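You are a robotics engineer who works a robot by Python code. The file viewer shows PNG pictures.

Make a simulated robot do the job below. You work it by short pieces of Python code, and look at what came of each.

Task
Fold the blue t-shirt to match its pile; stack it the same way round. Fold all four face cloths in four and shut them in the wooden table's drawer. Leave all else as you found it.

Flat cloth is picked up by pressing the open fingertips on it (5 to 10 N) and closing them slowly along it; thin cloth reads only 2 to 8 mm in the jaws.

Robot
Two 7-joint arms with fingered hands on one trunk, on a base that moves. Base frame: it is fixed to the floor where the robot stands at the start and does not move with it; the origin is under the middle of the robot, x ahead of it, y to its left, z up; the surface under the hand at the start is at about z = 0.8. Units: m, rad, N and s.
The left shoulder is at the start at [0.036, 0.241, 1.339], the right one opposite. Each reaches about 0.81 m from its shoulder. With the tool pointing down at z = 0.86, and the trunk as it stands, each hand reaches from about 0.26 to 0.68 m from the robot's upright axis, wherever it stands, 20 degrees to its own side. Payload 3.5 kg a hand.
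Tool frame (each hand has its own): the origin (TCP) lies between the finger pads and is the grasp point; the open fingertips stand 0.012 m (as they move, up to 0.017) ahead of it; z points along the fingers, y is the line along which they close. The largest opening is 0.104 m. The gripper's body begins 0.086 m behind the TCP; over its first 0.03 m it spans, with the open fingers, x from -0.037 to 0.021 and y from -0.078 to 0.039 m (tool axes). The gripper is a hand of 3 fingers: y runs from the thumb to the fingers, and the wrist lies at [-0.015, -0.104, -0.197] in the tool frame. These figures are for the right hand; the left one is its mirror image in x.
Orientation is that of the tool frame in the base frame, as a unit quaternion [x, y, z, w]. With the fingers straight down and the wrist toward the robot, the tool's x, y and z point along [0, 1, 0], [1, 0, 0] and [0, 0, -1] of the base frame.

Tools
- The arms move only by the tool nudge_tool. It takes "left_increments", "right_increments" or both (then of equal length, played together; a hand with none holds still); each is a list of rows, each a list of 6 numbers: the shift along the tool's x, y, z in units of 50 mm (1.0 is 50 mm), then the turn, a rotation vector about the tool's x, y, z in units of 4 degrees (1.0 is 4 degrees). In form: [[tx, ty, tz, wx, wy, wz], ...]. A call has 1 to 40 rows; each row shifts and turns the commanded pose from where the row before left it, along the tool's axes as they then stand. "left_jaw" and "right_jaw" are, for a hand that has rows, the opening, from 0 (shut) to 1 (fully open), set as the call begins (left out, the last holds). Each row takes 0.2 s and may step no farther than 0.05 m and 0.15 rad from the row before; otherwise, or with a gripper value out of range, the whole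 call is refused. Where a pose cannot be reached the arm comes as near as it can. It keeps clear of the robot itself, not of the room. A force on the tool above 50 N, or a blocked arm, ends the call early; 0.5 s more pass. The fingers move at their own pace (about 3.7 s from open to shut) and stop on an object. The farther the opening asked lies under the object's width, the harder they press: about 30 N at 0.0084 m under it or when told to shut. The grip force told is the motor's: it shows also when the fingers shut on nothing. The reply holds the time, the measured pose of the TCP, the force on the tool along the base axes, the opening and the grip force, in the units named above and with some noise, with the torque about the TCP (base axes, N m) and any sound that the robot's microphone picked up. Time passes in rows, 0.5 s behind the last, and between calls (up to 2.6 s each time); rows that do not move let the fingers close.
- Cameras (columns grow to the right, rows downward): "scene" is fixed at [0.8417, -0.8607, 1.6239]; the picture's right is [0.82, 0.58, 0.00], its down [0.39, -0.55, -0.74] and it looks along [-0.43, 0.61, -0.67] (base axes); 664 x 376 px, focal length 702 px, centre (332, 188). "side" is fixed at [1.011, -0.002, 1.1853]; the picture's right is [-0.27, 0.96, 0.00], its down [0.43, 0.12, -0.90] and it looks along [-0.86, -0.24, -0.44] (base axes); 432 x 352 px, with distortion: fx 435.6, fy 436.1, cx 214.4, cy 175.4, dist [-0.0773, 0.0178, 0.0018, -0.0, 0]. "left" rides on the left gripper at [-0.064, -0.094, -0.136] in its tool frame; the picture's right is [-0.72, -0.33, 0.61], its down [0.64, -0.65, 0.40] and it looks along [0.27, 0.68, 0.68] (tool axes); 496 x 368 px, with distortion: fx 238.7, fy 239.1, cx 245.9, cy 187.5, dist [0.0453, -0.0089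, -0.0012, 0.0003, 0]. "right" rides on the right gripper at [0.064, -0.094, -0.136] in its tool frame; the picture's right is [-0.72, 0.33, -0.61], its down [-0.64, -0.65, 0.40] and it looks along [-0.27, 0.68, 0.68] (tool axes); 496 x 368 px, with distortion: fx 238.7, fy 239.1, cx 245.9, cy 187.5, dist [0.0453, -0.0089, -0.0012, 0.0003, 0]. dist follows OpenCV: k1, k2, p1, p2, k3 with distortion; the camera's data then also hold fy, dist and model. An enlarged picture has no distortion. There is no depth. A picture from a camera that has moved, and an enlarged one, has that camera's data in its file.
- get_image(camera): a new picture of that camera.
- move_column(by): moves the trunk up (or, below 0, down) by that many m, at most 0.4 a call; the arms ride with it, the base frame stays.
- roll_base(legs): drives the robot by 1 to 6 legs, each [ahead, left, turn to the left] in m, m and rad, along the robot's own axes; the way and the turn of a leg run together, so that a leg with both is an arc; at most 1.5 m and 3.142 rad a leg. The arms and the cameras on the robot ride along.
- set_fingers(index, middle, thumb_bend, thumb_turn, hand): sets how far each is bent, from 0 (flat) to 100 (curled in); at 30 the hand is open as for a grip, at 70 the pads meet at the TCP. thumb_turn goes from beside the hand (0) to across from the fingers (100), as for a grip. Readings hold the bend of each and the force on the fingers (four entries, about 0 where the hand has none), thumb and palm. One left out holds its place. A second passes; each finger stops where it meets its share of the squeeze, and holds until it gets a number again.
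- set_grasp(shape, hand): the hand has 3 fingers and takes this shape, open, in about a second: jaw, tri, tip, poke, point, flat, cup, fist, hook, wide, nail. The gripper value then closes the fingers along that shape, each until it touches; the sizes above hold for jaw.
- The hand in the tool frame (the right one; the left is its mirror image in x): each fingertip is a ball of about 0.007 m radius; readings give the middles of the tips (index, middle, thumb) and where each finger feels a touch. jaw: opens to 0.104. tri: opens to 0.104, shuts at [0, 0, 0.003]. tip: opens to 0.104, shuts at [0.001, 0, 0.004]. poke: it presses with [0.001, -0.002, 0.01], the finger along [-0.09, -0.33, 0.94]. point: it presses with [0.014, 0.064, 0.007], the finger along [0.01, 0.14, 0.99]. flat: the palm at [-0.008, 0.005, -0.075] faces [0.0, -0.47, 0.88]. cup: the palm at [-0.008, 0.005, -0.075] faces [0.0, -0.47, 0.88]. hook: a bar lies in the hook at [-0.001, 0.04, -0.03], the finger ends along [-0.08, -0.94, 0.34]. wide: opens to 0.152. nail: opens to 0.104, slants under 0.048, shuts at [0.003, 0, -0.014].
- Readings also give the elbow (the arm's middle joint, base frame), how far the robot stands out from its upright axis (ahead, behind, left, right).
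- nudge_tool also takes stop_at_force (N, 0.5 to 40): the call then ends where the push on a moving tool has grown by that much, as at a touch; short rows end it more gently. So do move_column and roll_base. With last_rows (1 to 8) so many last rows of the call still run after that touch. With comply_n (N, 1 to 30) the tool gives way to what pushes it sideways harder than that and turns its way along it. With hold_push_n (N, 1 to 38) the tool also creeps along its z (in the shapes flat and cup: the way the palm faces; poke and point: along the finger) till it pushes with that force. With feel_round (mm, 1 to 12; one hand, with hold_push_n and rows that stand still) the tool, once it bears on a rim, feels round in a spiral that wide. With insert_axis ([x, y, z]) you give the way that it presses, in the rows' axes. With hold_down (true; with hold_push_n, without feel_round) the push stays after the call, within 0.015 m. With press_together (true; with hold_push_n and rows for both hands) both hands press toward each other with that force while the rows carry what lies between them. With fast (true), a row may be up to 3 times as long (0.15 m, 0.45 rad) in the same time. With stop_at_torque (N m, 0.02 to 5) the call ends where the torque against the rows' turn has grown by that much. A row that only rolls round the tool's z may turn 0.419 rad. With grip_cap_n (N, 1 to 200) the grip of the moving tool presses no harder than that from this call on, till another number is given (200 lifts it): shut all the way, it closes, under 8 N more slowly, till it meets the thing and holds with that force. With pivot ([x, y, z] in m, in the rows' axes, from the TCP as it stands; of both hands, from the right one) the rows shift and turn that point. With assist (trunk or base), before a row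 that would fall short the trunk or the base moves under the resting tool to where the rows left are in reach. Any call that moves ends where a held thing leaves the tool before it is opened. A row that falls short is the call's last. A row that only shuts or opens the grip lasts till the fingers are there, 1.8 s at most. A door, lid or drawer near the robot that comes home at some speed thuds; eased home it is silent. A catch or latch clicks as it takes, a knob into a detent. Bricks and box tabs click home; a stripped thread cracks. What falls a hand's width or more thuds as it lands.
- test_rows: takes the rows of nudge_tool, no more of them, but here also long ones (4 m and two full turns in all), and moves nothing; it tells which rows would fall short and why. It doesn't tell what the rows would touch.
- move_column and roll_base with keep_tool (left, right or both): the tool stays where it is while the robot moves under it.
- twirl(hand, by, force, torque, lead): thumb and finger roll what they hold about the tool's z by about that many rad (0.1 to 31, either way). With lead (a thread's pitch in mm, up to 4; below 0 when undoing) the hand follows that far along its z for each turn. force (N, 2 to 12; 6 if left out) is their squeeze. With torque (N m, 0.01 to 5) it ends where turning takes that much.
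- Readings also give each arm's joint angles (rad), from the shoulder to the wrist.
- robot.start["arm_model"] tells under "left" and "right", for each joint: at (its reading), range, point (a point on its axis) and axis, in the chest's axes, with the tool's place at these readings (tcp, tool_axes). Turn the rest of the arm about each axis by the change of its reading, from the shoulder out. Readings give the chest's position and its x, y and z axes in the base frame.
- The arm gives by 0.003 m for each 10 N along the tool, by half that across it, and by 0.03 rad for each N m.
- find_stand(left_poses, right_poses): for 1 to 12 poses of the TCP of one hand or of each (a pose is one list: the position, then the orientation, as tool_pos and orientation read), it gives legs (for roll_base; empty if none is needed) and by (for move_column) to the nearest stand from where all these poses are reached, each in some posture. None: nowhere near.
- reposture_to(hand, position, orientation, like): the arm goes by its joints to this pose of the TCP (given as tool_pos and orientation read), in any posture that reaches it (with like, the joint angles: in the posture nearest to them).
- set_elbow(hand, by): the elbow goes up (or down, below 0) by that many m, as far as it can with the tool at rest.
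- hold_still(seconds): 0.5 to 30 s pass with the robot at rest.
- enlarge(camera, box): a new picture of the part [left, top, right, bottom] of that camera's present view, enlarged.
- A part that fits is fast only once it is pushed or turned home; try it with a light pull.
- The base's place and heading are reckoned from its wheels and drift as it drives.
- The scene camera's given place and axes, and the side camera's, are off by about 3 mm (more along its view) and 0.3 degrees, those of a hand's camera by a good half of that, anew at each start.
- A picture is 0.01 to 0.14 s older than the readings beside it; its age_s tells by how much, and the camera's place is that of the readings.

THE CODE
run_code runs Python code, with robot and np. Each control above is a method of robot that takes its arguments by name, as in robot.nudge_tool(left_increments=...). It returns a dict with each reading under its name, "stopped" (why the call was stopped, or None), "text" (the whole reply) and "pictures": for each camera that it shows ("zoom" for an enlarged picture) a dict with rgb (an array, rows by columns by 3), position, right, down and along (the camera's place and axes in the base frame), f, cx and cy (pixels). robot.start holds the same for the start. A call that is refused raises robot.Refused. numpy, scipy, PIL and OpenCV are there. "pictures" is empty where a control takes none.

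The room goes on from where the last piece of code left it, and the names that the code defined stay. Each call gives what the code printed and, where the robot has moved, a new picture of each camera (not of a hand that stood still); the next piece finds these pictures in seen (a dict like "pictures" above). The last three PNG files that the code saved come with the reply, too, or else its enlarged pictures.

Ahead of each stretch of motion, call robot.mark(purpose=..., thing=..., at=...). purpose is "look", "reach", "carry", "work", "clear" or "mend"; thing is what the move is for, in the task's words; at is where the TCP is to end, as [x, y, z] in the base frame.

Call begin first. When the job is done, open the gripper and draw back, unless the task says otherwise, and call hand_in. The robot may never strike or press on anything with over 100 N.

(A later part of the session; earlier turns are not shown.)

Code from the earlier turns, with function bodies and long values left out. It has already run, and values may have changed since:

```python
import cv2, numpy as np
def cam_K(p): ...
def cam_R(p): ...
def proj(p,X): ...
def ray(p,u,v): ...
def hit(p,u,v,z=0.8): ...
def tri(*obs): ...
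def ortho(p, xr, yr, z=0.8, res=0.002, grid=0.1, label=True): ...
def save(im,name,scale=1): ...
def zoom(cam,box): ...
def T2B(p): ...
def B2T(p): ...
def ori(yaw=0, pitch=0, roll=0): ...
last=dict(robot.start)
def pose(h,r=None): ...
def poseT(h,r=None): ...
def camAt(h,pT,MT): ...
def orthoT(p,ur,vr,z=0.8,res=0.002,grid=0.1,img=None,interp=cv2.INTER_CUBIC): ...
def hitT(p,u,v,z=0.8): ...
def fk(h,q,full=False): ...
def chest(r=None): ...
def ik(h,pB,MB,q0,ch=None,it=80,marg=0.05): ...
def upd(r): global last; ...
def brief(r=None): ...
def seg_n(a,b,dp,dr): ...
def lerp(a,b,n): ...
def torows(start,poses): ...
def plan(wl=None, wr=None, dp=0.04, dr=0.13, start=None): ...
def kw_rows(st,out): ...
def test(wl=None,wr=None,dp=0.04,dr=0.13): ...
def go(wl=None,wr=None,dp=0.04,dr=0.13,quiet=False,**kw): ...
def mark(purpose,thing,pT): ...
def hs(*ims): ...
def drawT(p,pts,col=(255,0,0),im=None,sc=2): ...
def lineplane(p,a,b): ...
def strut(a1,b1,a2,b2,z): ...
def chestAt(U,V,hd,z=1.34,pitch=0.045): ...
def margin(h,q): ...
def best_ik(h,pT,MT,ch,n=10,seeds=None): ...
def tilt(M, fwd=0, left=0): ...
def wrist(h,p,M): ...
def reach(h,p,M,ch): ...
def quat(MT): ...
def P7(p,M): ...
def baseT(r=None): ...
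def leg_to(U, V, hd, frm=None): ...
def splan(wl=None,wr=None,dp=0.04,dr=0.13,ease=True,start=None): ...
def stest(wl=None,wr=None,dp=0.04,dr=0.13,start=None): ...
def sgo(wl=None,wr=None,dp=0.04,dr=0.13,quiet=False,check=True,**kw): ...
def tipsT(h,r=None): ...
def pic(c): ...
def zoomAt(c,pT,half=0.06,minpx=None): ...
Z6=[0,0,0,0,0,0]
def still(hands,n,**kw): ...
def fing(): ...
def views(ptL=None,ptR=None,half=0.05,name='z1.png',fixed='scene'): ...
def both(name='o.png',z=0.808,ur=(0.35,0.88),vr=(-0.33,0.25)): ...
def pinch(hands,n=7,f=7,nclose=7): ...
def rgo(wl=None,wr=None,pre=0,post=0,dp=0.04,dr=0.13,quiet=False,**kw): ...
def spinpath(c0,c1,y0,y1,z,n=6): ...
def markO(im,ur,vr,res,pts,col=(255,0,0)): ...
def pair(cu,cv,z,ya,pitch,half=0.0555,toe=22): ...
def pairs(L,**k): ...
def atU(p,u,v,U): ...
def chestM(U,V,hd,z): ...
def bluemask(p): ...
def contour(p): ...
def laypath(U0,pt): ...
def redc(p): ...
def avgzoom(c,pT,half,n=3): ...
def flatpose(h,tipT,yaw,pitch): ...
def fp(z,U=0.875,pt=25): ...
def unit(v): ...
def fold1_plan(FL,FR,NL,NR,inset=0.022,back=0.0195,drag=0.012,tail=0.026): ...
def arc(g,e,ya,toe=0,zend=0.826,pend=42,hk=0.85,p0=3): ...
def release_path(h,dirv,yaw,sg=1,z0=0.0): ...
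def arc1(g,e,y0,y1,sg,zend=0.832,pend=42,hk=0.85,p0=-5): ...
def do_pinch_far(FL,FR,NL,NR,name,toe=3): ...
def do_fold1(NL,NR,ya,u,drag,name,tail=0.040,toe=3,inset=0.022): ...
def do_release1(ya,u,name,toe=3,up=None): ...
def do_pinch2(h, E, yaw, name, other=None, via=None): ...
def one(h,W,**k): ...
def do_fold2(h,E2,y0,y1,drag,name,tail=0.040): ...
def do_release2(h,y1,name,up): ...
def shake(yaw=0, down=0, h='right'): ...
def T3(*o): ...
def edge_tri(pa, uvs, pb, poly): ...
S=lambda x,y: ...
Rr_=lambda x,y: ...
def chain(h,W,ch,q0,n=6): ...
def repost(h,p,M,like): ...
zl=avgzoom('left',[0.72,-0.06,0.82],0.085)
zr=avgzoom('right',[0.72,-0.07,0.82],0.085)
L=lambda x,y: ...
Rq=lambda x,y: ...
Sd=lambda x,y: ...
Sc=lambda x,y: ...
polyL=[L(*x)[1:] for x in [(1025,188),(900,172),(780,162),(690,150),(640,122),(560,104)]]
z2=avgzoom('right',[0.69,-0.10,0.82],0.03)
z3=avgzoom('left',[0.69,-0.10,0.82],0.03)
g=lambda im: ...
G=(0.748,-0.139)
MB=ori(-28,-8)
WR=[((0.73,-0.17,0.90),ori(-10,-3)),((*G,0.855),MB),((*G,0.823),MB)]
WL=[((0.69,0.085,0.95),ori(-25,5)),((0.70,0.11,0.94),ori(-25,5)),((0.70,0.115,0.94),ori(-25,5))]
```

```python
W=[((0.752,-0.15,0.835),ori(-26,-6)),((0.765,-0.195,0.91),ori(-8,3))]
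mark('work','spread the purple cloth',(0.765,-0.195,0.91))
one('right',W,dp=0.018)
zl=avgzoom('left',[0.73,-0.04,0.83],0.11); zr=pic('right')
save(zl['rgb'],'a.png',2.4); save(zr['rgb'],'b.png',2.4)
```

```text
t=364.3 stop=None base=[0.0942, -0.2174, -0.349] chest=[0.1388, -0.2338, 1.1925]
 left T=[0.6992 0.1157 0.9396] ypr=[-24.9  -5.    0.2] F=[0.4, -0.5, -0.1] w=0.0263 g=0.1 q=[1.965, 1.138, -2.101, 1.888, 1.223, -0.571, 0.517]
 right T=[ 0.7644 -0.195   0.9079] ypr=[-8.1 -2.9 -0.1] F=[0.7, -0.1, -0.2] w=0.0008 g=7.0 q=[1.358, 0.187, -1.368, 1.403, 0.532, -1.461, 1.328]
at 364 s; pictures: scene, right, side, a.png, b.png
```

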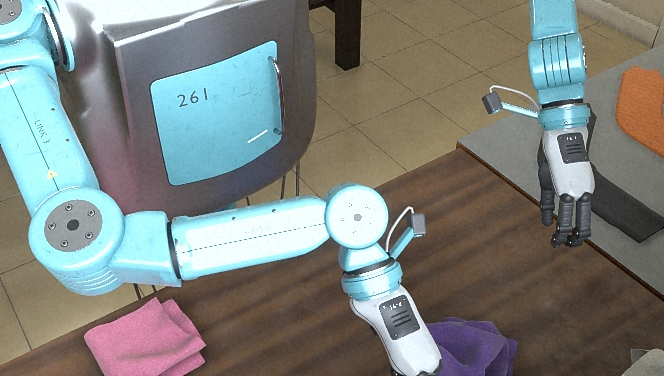

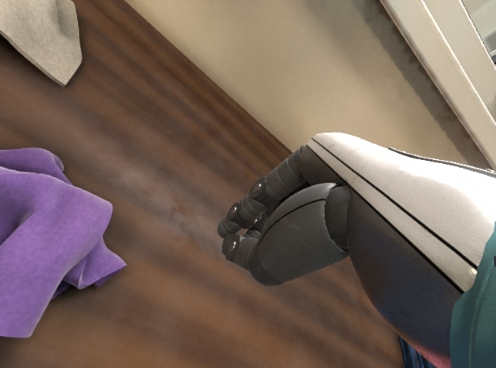

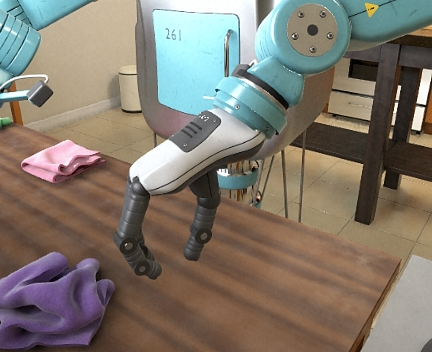

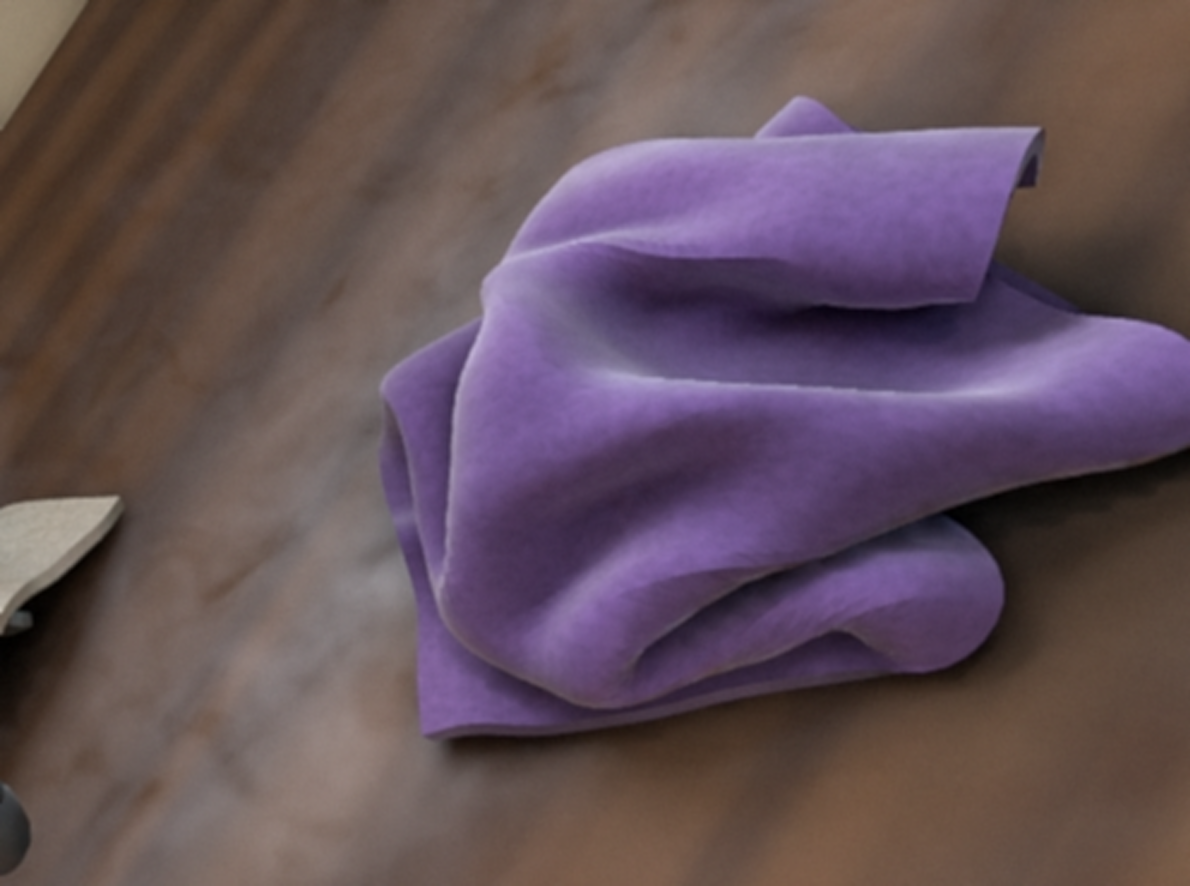

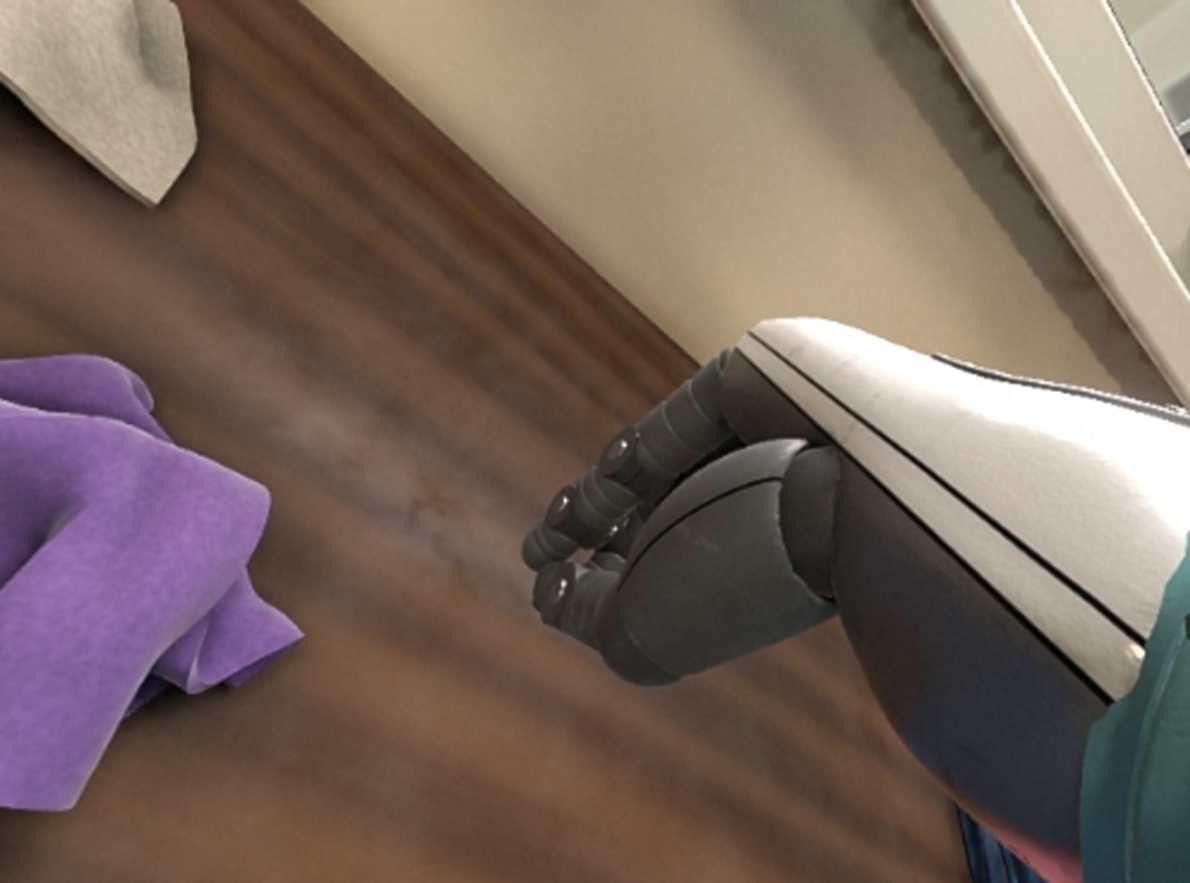

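```python
L=lambda x,y:(zl,(x+0.5)/2.4-0.5,(y+0.5)/2.4-0.5); Rq=lambda x,y:(zr,(x+0.5)/2.4-0.5,(y+0.5)/2.4-0.5)
print('A',T3(L(1035,186),Rq(70,810)))
print('left end',hitT(*L(975,300),0.825),hitT(*L(975,300),0.83))
print('roll end',T3(L(800,97),Rq(303,635)))
print('loop',hitT(*L(880,306),0.822),hitT(*L(800,300),0.822))
G=(0.702,-0.098); MA=ori(-88,0)
WL=[((0.70,0.0,0.92),ori(-60,3)),((*G,0.87),MA),((*G,0.845),MA)]
WR=[((0.75,-0.24,0.92),ori(5,4)),((0.73,-0.27,0.93),ori(20,5)),((0.725,-0.275,0.93),ori(22,5))]
stest(WL,WR,dp=0.03)
```

```text
A (array([ 0.6874, -0.1222,  0.8126]), 0.0019)
left end [ 0.68243725 -0.08393421  0.825     ] [ 0.68022831 -0.08007034  0.83      ]
roll end (array([ 0.748 , -0.1522,  0.8097]), 0.0)
loop [ 0.69903019 -0.08401222  0.822     ] [ 0.71433792 -0.0847124   0.822     ]
11 rows: ['every row is in reach']
at 364 s; pictures: scene, side
```

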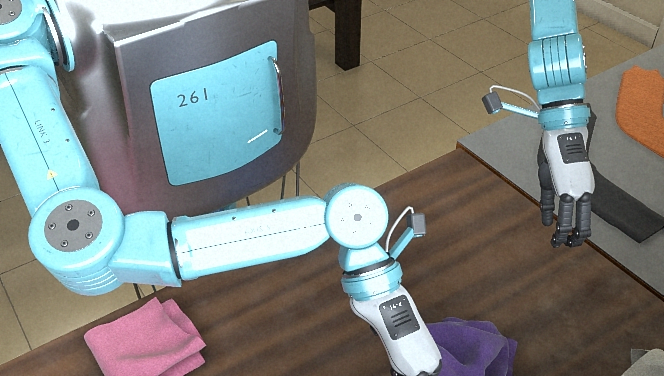

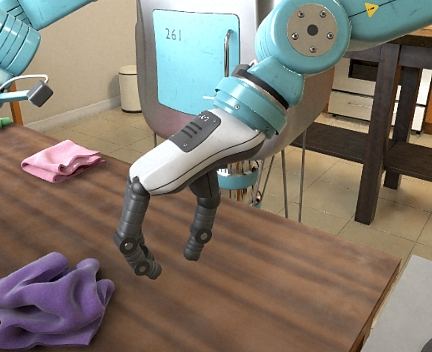

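```python
G=(0.697,-0.102)
WL=[((0.70,0.0,0.92),ori(-60,3)),((*G,0.87),MA),((*G,0.827),MA)]
mark('reach','the top corner of the purple cloth',(*G,0.827))
rgo(WL,WR,dp=0.03,left_jaw=0.48,right_jaw=0.33)
print(tipsT('left'))
save(hs(zoomAt('left',[*G,0.82],0.045)['rgb'],zoomAt('right',[*G,0.82],0.045)['rgb']),'a.png',1.7)
```

```text
t=367.4 stop=None base=[0.0942, -0.2174, -0.349] chest=[0.1385, -0.2337, 1.1931]
 left T=[ 0.6975 -0.1031  0.8272] ypr=[-87.8  -0.2   0. ] F=[0.2, -0.1, -0.2] w=0.0477 g=0.1 q=[1.482, 0.433, -1.766, 1.201, 2.07, -0.806, -1.058]
 right T=[ 0.725  -0.2759  0.9294] ypr=[22.1 -5.2  0.1] F=[1.4, -0.2, -0.3] w=0.0339 g=0.0 q=[1.353, 0.66, -1.353, 1.822, 0.768, -1.105, 0.852]
[[ 0.69220357 -0.13500993  0.82362119]
 [ 0.7095323  -0.1354567   0.82413632]
 [ 0.69575443 -0.0698253   0.82476817]]
at 367 s; pictures: scene, right, left, side, a.png
```

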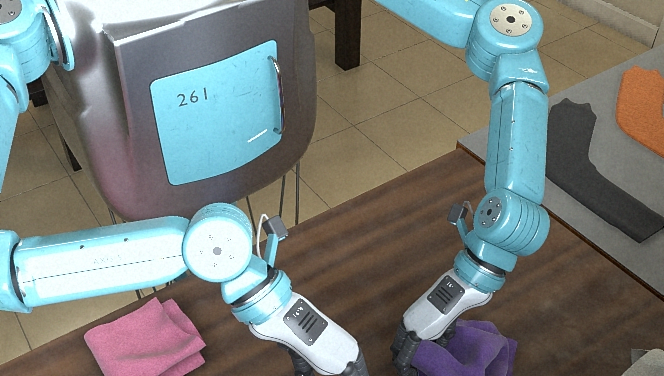

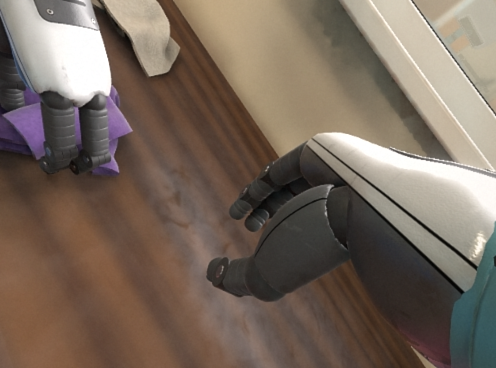

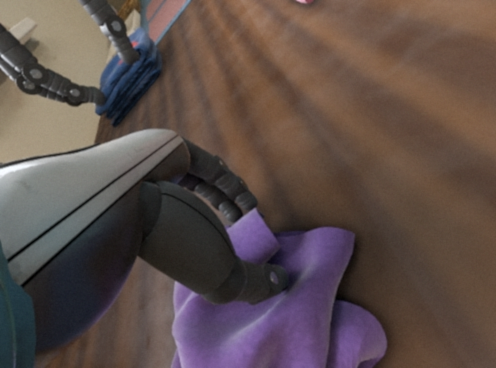

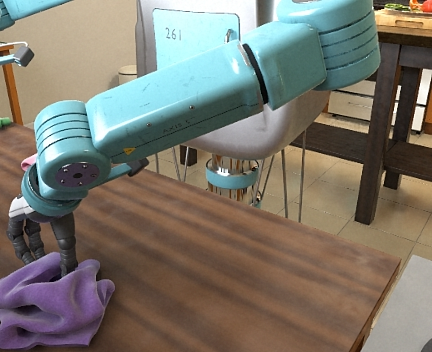

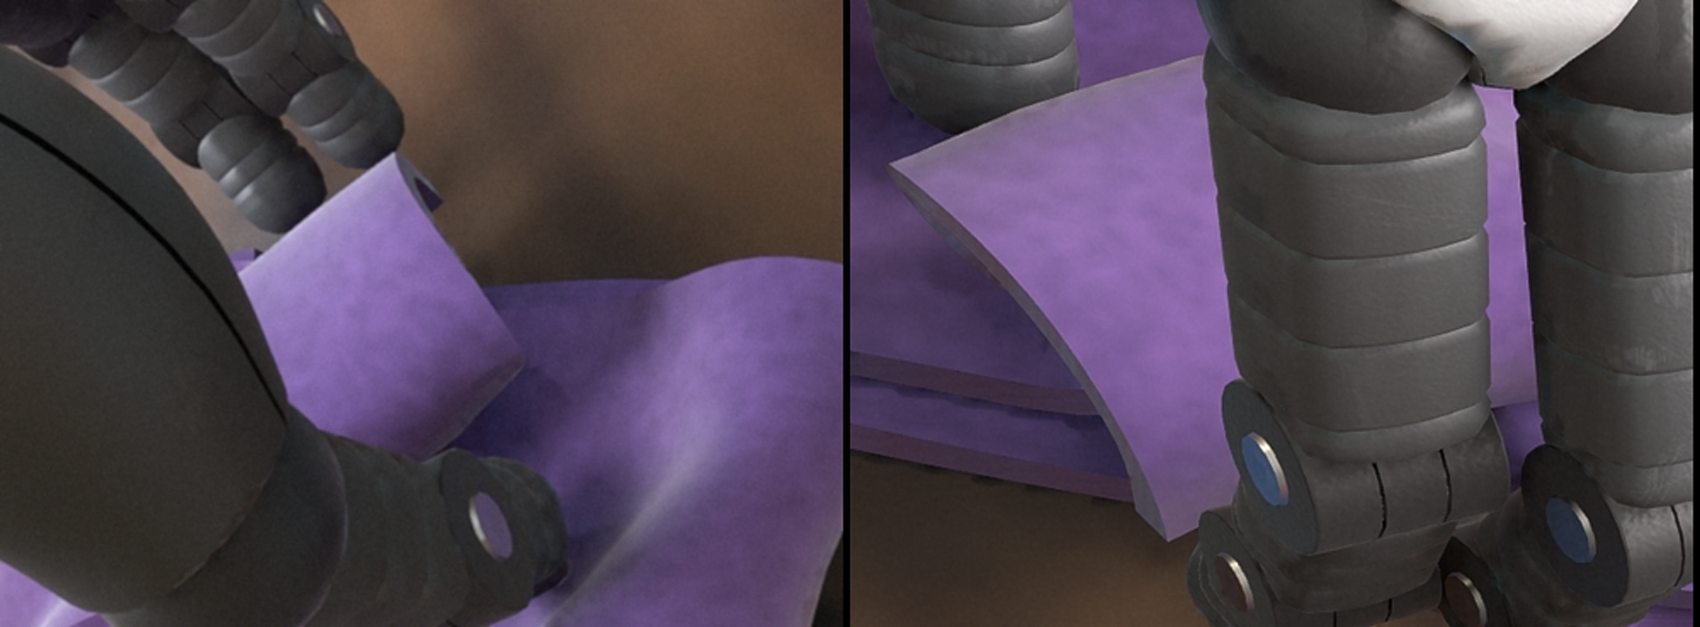

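```python
mark('work','pinch the top corner of the purple cloth',(*G,0.825))
r=upd(robot.nudge_tool(left_increments=[[0,0,0.04,0,0,0]]+[Z6]*9,left_jaw=0.0)); brief(); fing()
save(hs(zoomAt('left',[*G,0.82],0.045)['rgb'],zoomAt('right',[*G,0.82],0.045)['rgb']),'a.png',1.7)
```

```text
t=369.9 stop=None base=[0.0942, -0.2174, -0.349] chest=[0.1386, -0.2337, 1.1931]
 left T=[ 0.697  -0.1025  0.8253] ypr=[-87.8  -0.2   0.1] F=[0.2, -0.3, 0.6] w=0.0000 g=30.1 q=[1.478, 0.435, -1.766, 1.201, 2.066, -0.803, -1.059]
 right T=[ 0.7251 -0.2757  0.9293] ypr=[22.1 -5.2 -0.1] F=[1.3, -0.3, -0.2] w=0.0339 g=0.0 q=[1.353, 0.66, -1.353, 1.82, 0.766, -1.105, 0.852]
   left bend [69.0, 72.0, 69.0, 100.0] ff [0.1, 0.0, 0.1, 0.0, 0.0, 0.0] tips [[0.6895, -0.105, 0.821], [0.7099, -0.1025, 0.8227], [0.6957, -0.0925, 0.8223]]
   right bend [57.0, 57.0, 57.0, 100.0] ff [0.0, 0.0, 0.0, 0.0, 0.0, 0.0] tips [[0.746, -0.2615, 0.9274], [0.7516, -0.2772, 0.9277], [0.7025, -0.2852, 0.9242]]
at 370 s; pictures: scene, left, side, a.png
```

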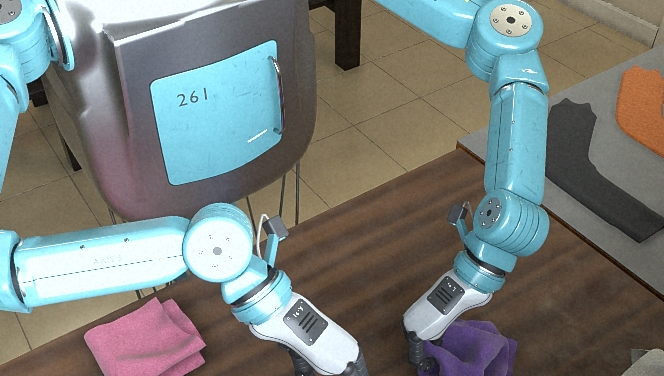

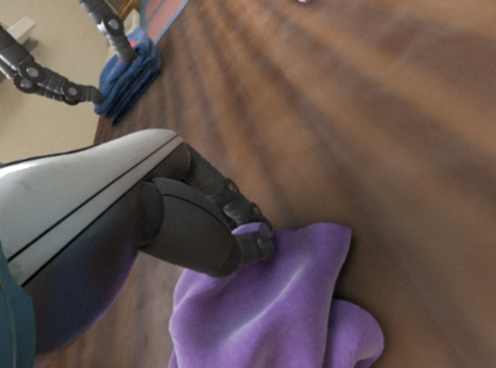

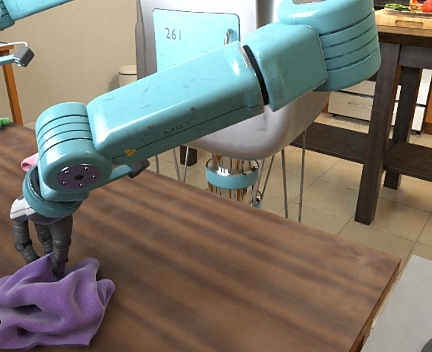

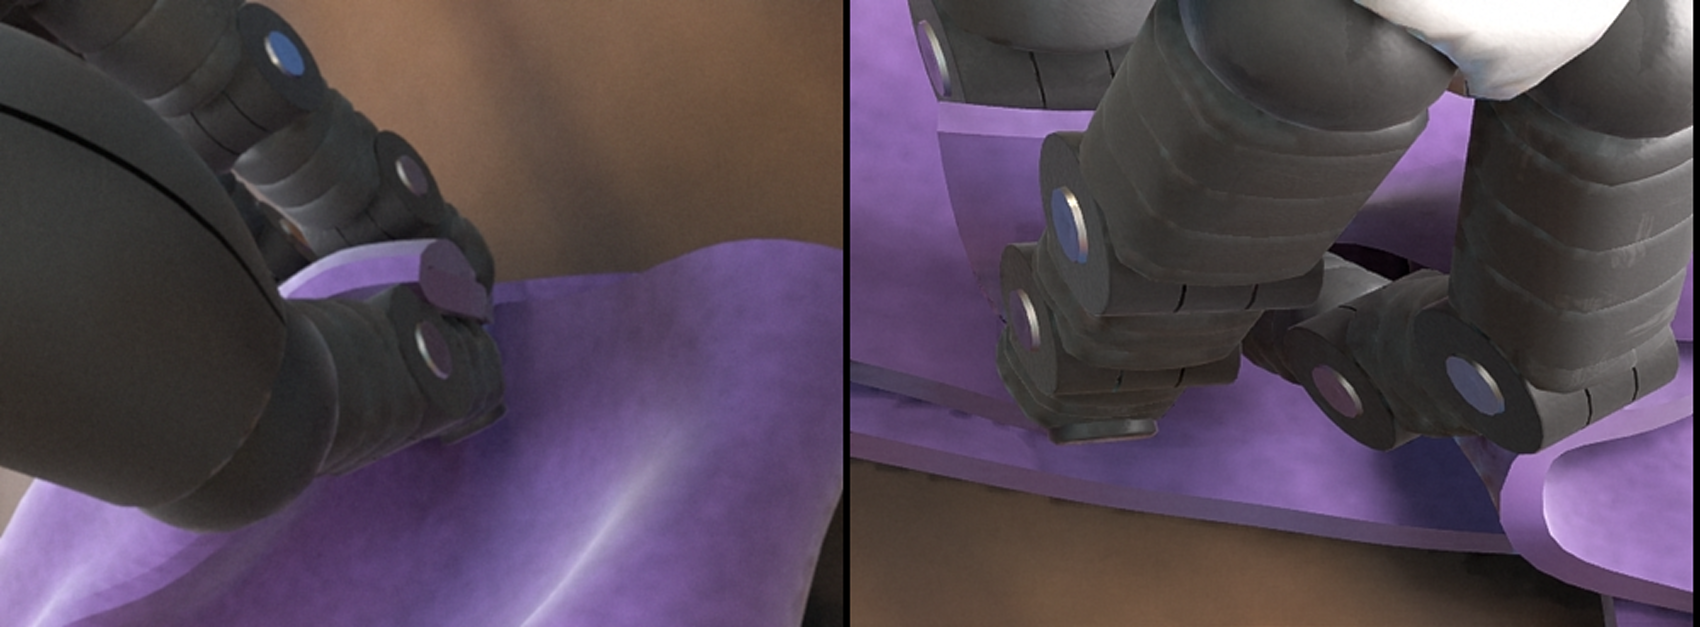

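```python
W=[((0.697,-0.09,0.87),ori(-88,0)),((0.695,-0.01,0.965),ori(-88,15))]
mark('work','spread the purple cloth',(0.695,-0.01,0.965))
one('left',W,dp=0.022)
zl=avgzoom('left',[0.72,-0.07,0.86],0.12); zr=avgzoom('right',[0.72,-0.08,0.85],0.11)
save(zl['rgb'],'a.png',2.2); save(zr['rgb'],'b.png',2.4)
```

```text
t=372.3 stop=None base=[0.0942, -0.2174, -0.349] chest=[0.1383, -0.2337, 1.1939]
 left T=[ 0.6961 -0.0105  0.9653] ypr=[-87.9 -15.   -0.2] F=[-0.5, -0.1, -1.3] w=0.0000 g=30.0 q=[1.559, 0.801, -1.539, 1.365, 2.337, -1.047, -1.25]
 right T=[ 0.7251 -0.2758  0.9293] ypr=[22.1 -5.2  0.1] F=[1.2, 0.1, -0.2] w=0.0339 g=0.0 q=[1.351, 0.66, -1.354, 1.819, 0.766, -1.103, 0.852]
at 372 s; pictures: scene, left, side, a.png, b.png
```

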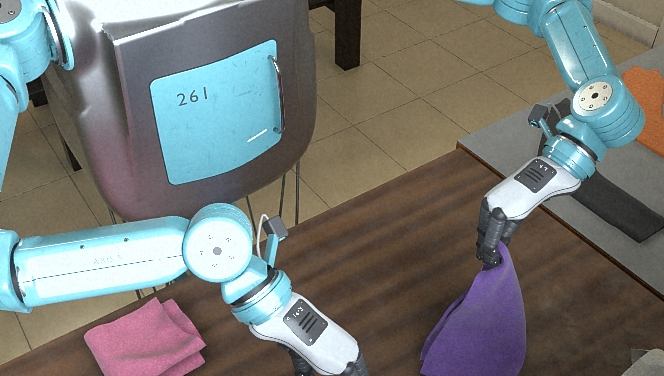

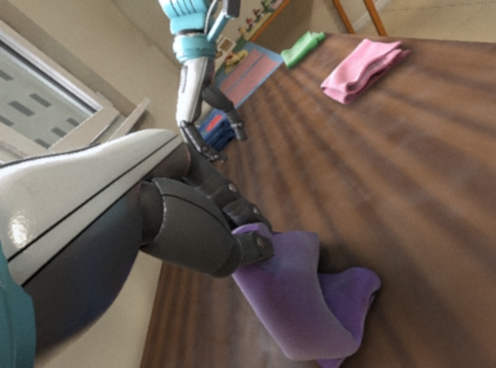

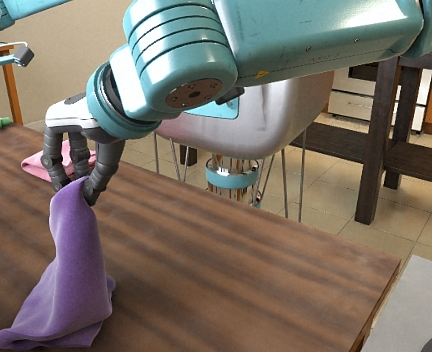

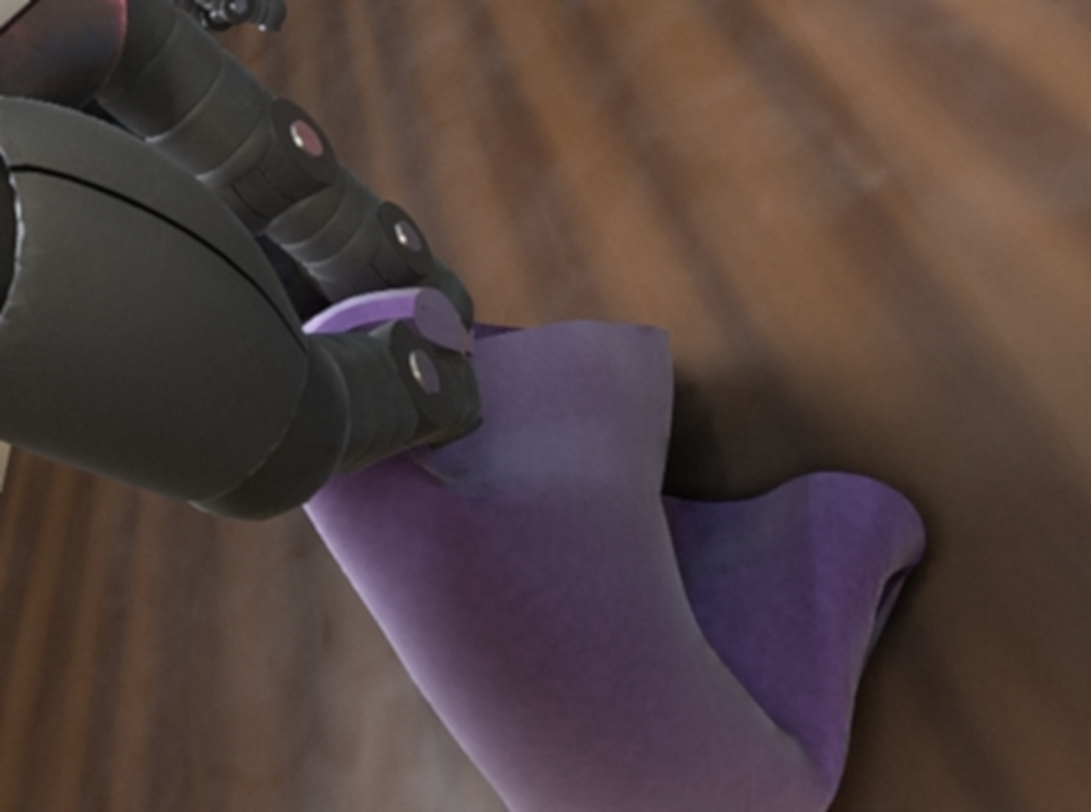

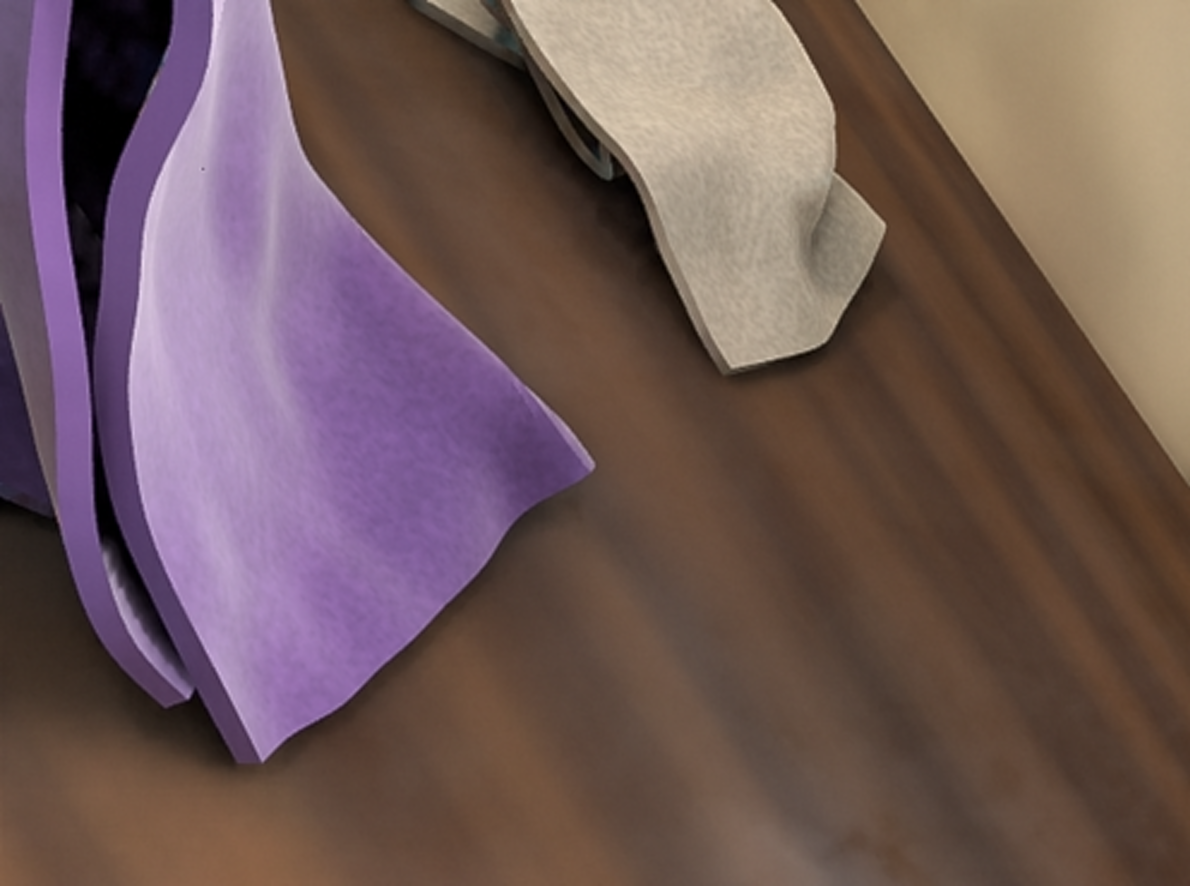

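```python
Rq=lambda x,y:(zr,(x+0.5)/2.4-0.5,(y+0.5)/2.4-0.5)
for n,(x,y),z in [('B',(262,762),0.805),('K2',(190,697),0.805),('e1',(380,668),0.805),('e2',(480,570),0.805),('e3',(520,512),0.805),('far',(594,465),0.808),('AB',(200,650),0.812)]:
    print(n,hitT(*Rq(x,y),z).round(4))
zs=avgzoom('scene',[0.70,-0.08,0.86],0.09); zd=avgzoom('side',[0.72,-0.08,0.86],0.09)
save(hs(zs['rgb'],zd['rgb']),'c.png',1.6)
save(orthoT(zr,(0.66,0.84),(-0.19,0.0),z=0.806,res=0.0003,grid=0.02),'o.png')
```

```text
B [ 0.705 -0.117  0.805]
K2 [ 0.7006 -0.1005  0.805 ]
e1 [ 0.7353 -0.1004  0.805 ]
e2 [ 0.769  -0.0784  0.805 ]
e3 [ 0.7876 -0.0628  0.805 ]
far [ 0.8132 -0.0517  0.808 ]
AB [ 0.7039 -0.0951  0.812 ]
at 372 s; pictures: c.png, o.png
```

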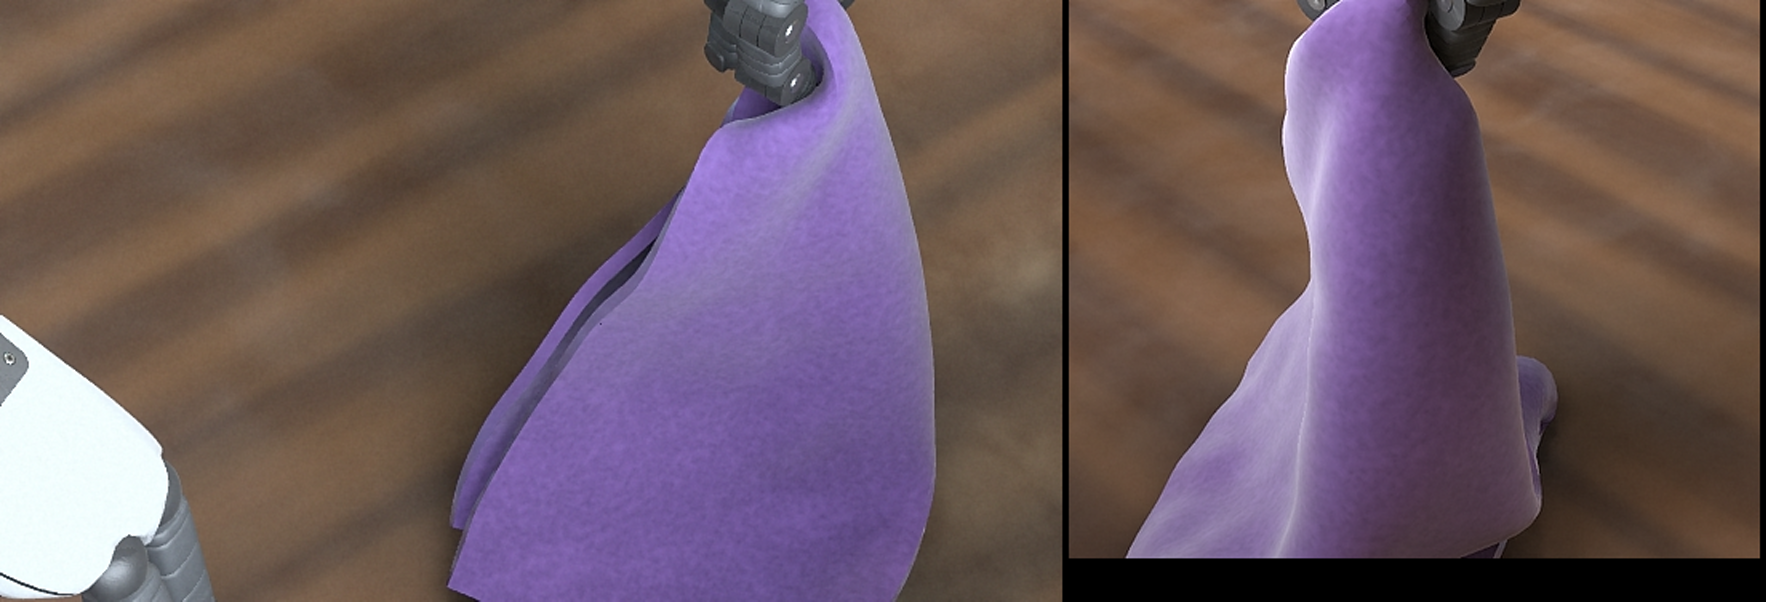

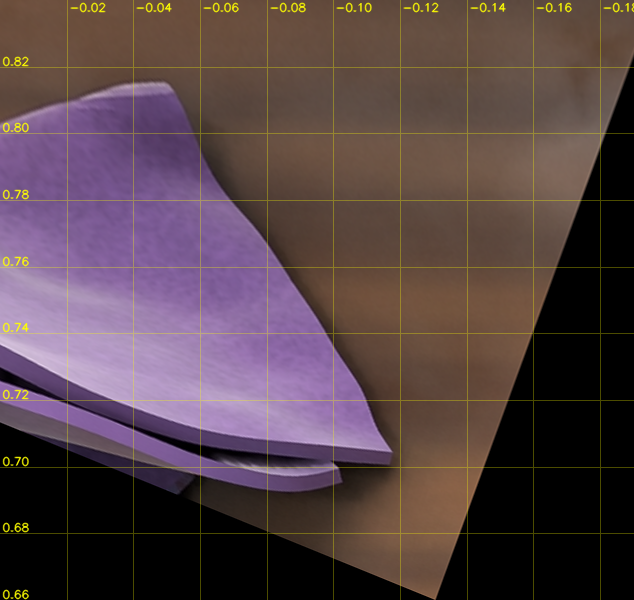

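```python
Sc=lambda x,y:(zs,x/1.6,y/1.6)
print(T3(Sc(448,587),Rq(262,762)),T3(Sc(452,525),Rq(190,697)))
chain('right',[poseT('right'),((0.72,-0.20,0.90),ori(70,5)),((0.725,-0.105,0.82),ori(100,3))],chest(),last['right_joint angles'])
WL=[((0.685,0.025,0.93),ori(-90,22)),((0.675,0.058,0.885),ori(-90,30))]
WR=[((0.72,-0.24,0.92),ori(45,5)),((0.715,-0.20,0.90),ori(70,5))]
if stest(WL,WR,dp=0.025):
    mark('reach','the next corner of the purple cloth',(0.715,-0.20,0.90))
    rgo(WL,WR,dp=0.025,right_jaw=0.30)
    zr=avgzoom('right',[0.72,-0.08,0.82],0.07); zs=avgzoom('scene',[0.70,-0.08,0.83],0.07); zl=avgzoom('left',[0.70,-0.08,0.82],0.08)
    save(hs(zr['rgb'],zl['rgb']),'a.png',1.9); save(zs['rgb'],'c.png',1.6)
    save(orthoT(zr,(0.66,0.84),(-0.19,0.0),z=0.806,res=0.0003,grid=0.02),'o.png')
```

```text
(array([ 0.7087, -0.1115,  0.7961]), 0.0005) (array([ 0.6989, -0.1029,  0.8093]), 0.0002)
[ 0.725 -0.276  0.929] err 0.0000 q [ 1.35  0.66 -1.35  1.82  0.77 -1.1   0.85] elbow [ 0.47 -0.57  1.11] wrist [ 0.62 -0.34  1.12]
[ 0.72 -0.2   0.9 ] err 0.0002 q [ 1.39  0.46 -1.41  1.39  1.56 -0.84 -0.42] elbow [ 0.5  -0.52  1.11] wrist [ 0.69 -0.32  1.09]
[ 0.725 -0.105  0.82 ] err 0.0080 q [ 1.35 -0.25 -1.3   0.2   1.88 -1.17 -1.54] elbow [ 0.5  -0.31  1.1 ] wrist [ 0.76 -0.22  1.01]
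7 rows: ['every row is in reach']
t=374.2 stop=None base=[0.0942, -0.2174, -0.349] chest=[0.1385, -0.2338, 1.1932]
 left T=[0.6748 0.0585 0.8844] ypr=[-90.  -29.8  -0.1] F=[-0.5, 0.2, -1.2] w=0.0000 g=30.3 q=[1.157, 0.838, -1.248, 1.072, 2.513, -1.285, -1.731]
 right T=[ 0.715  -0.1993  0.8995] ypr=[69.9 -4.8  0.2] F=[0.6, -0.4, 0.2] w=0.0318 g=0.1 q=[1.367, 0.469, -1.381, 1.414, 1.531, -0.864, -0.398]
at 374 s; pictures: scene, right, left, side, a.png, c.png, o.png
```

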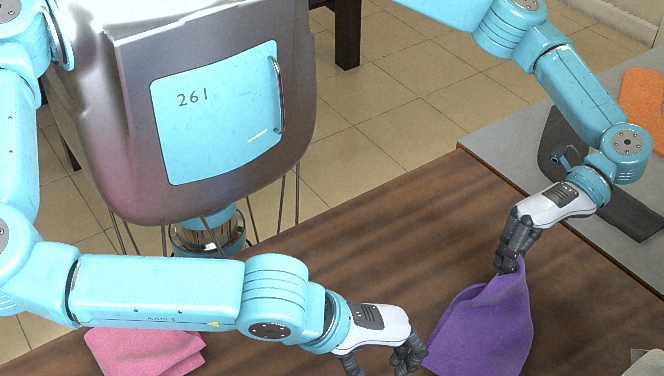

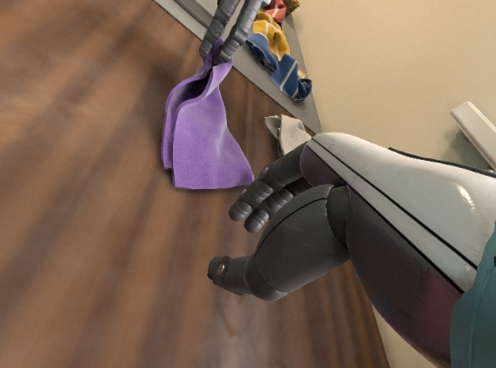

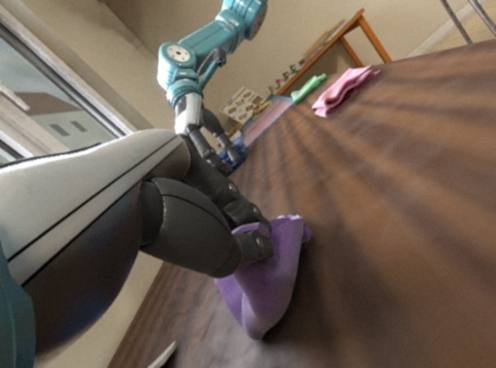

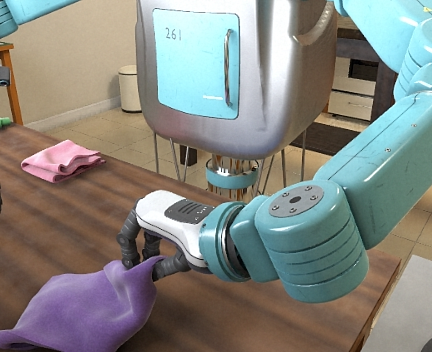

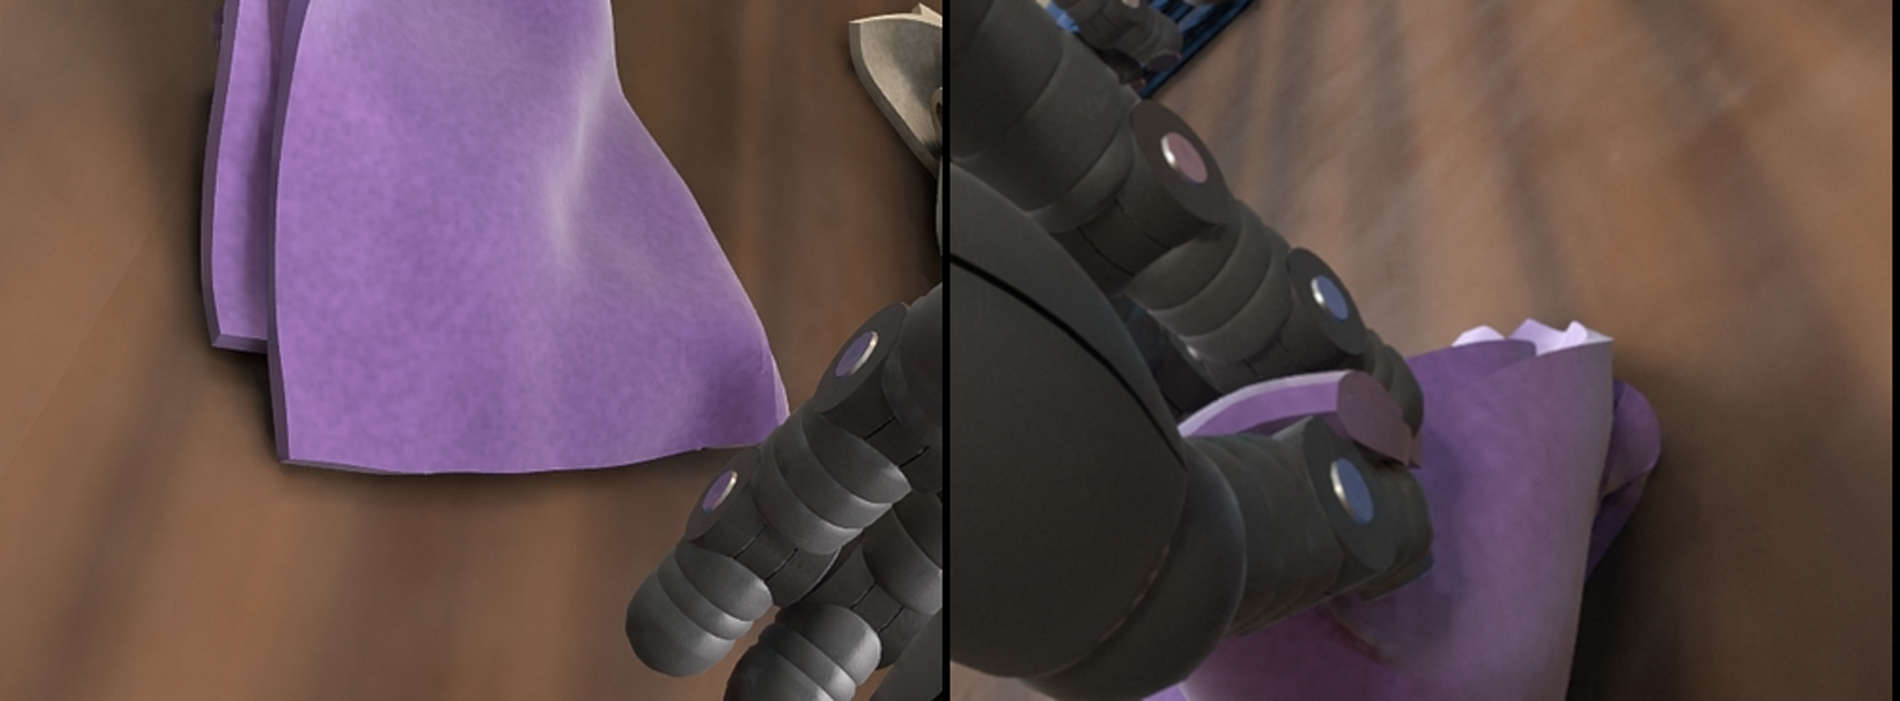

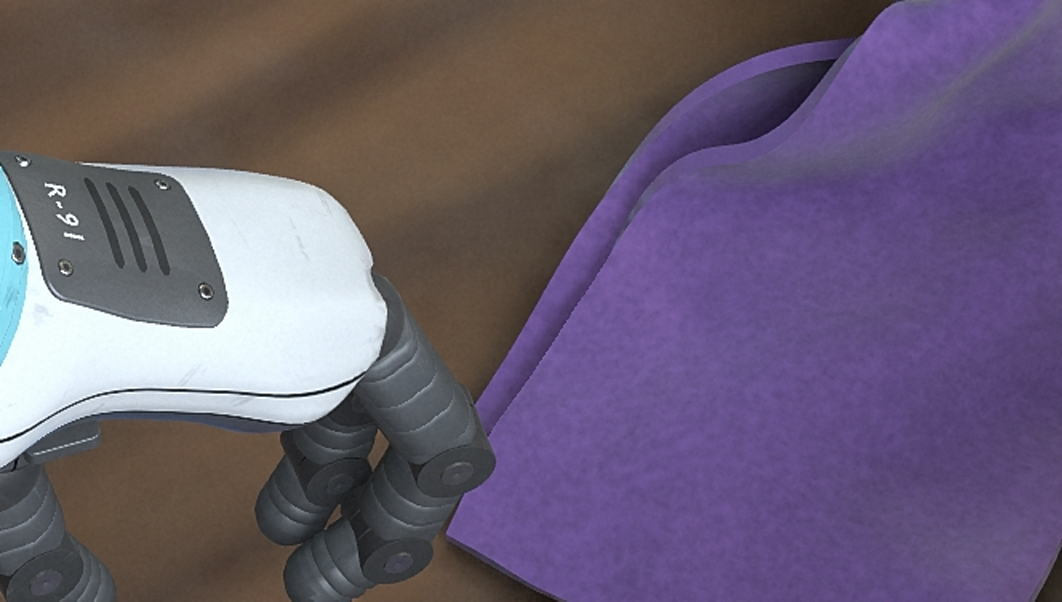

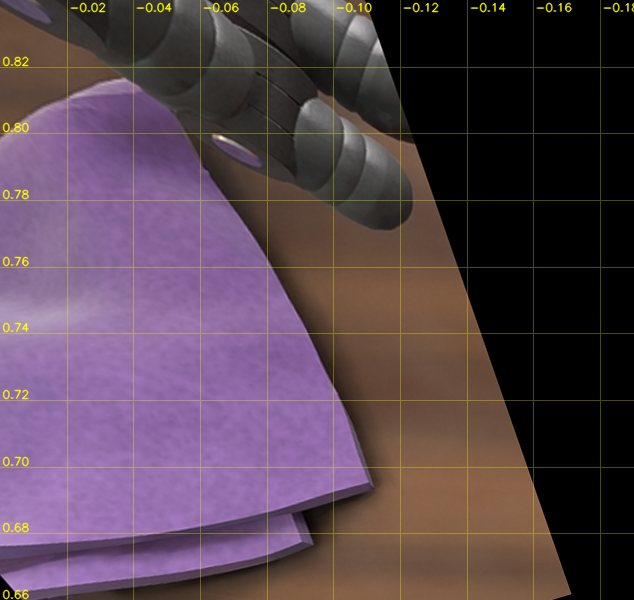

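```python
G=(0.7095,-0.0915)
for yaw,pt,rl in [(105,6,0),(95,6,0),(88,6,0),(95,6,6),(95,6,-6),(100,10,0)]:
    M=ori(yaw,pt,rl); print(yaw,pt,rl,'reach %.3f'%reach('right',(*G,0.808),M,chest()),wrist('right',(*G,0.808),M).round(3),end=' ')
    stest(None,[((G[0],G[1]-0.01,0.86),M),((*G,0.806),M)],dp=0.03)
print(reach('right',(0.7475,-0.1389,0.8138),ori(-28,-8),chest()))
```

```text
105 6 0 reach 0.597 [ 0.756 -0.208  0.993] 7 rows: ['right hand would fall short: row 6, 7 (row 6: the arm is stretched; short by 0.02 m and 0.0 rad; the last pose is in reach with the trunk moved by -0.1 m; with assist the robot looks for a place from which the rows are in reach)']
95 6 0 reach 0.577 [ 0.735 -0.214  0.993] 7 rows: ['every row is in reach']
88 6 0 reach 0.563 [ 0.72  -0.216  0.993] 7 rows: ['every row is in reach']
95 6 6 reach 0.596 [ 0.756 -0.212  0.991] 7 rows: ['right hand would fall short: row 6, 7 (row 6: the arm is stretched; short by 0.019 m and 0.0 rad; the last pose is in reach with the trunk moved by -0.1 m; with assist the robot looks for a place from which the rows are in reach)']
95 6 -6 reach 0.558 [ 0.715 -0.216  0.994] 7 rows: ['every row is in reach']
100 10 0 reach 0.588 [ 0.748 -0.224  0.984] 7 rows: ['right hand would fall short: row 7 (row 7: the arm is stretched; short by 0.013 m and 0.0 rad; the last pose is in reach with the trunk moved by -0.1 m; with assist the robot looks for a place from which the rows are in reach)']
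0.5579396472184646
at 374 s; pictures: scene, side
```

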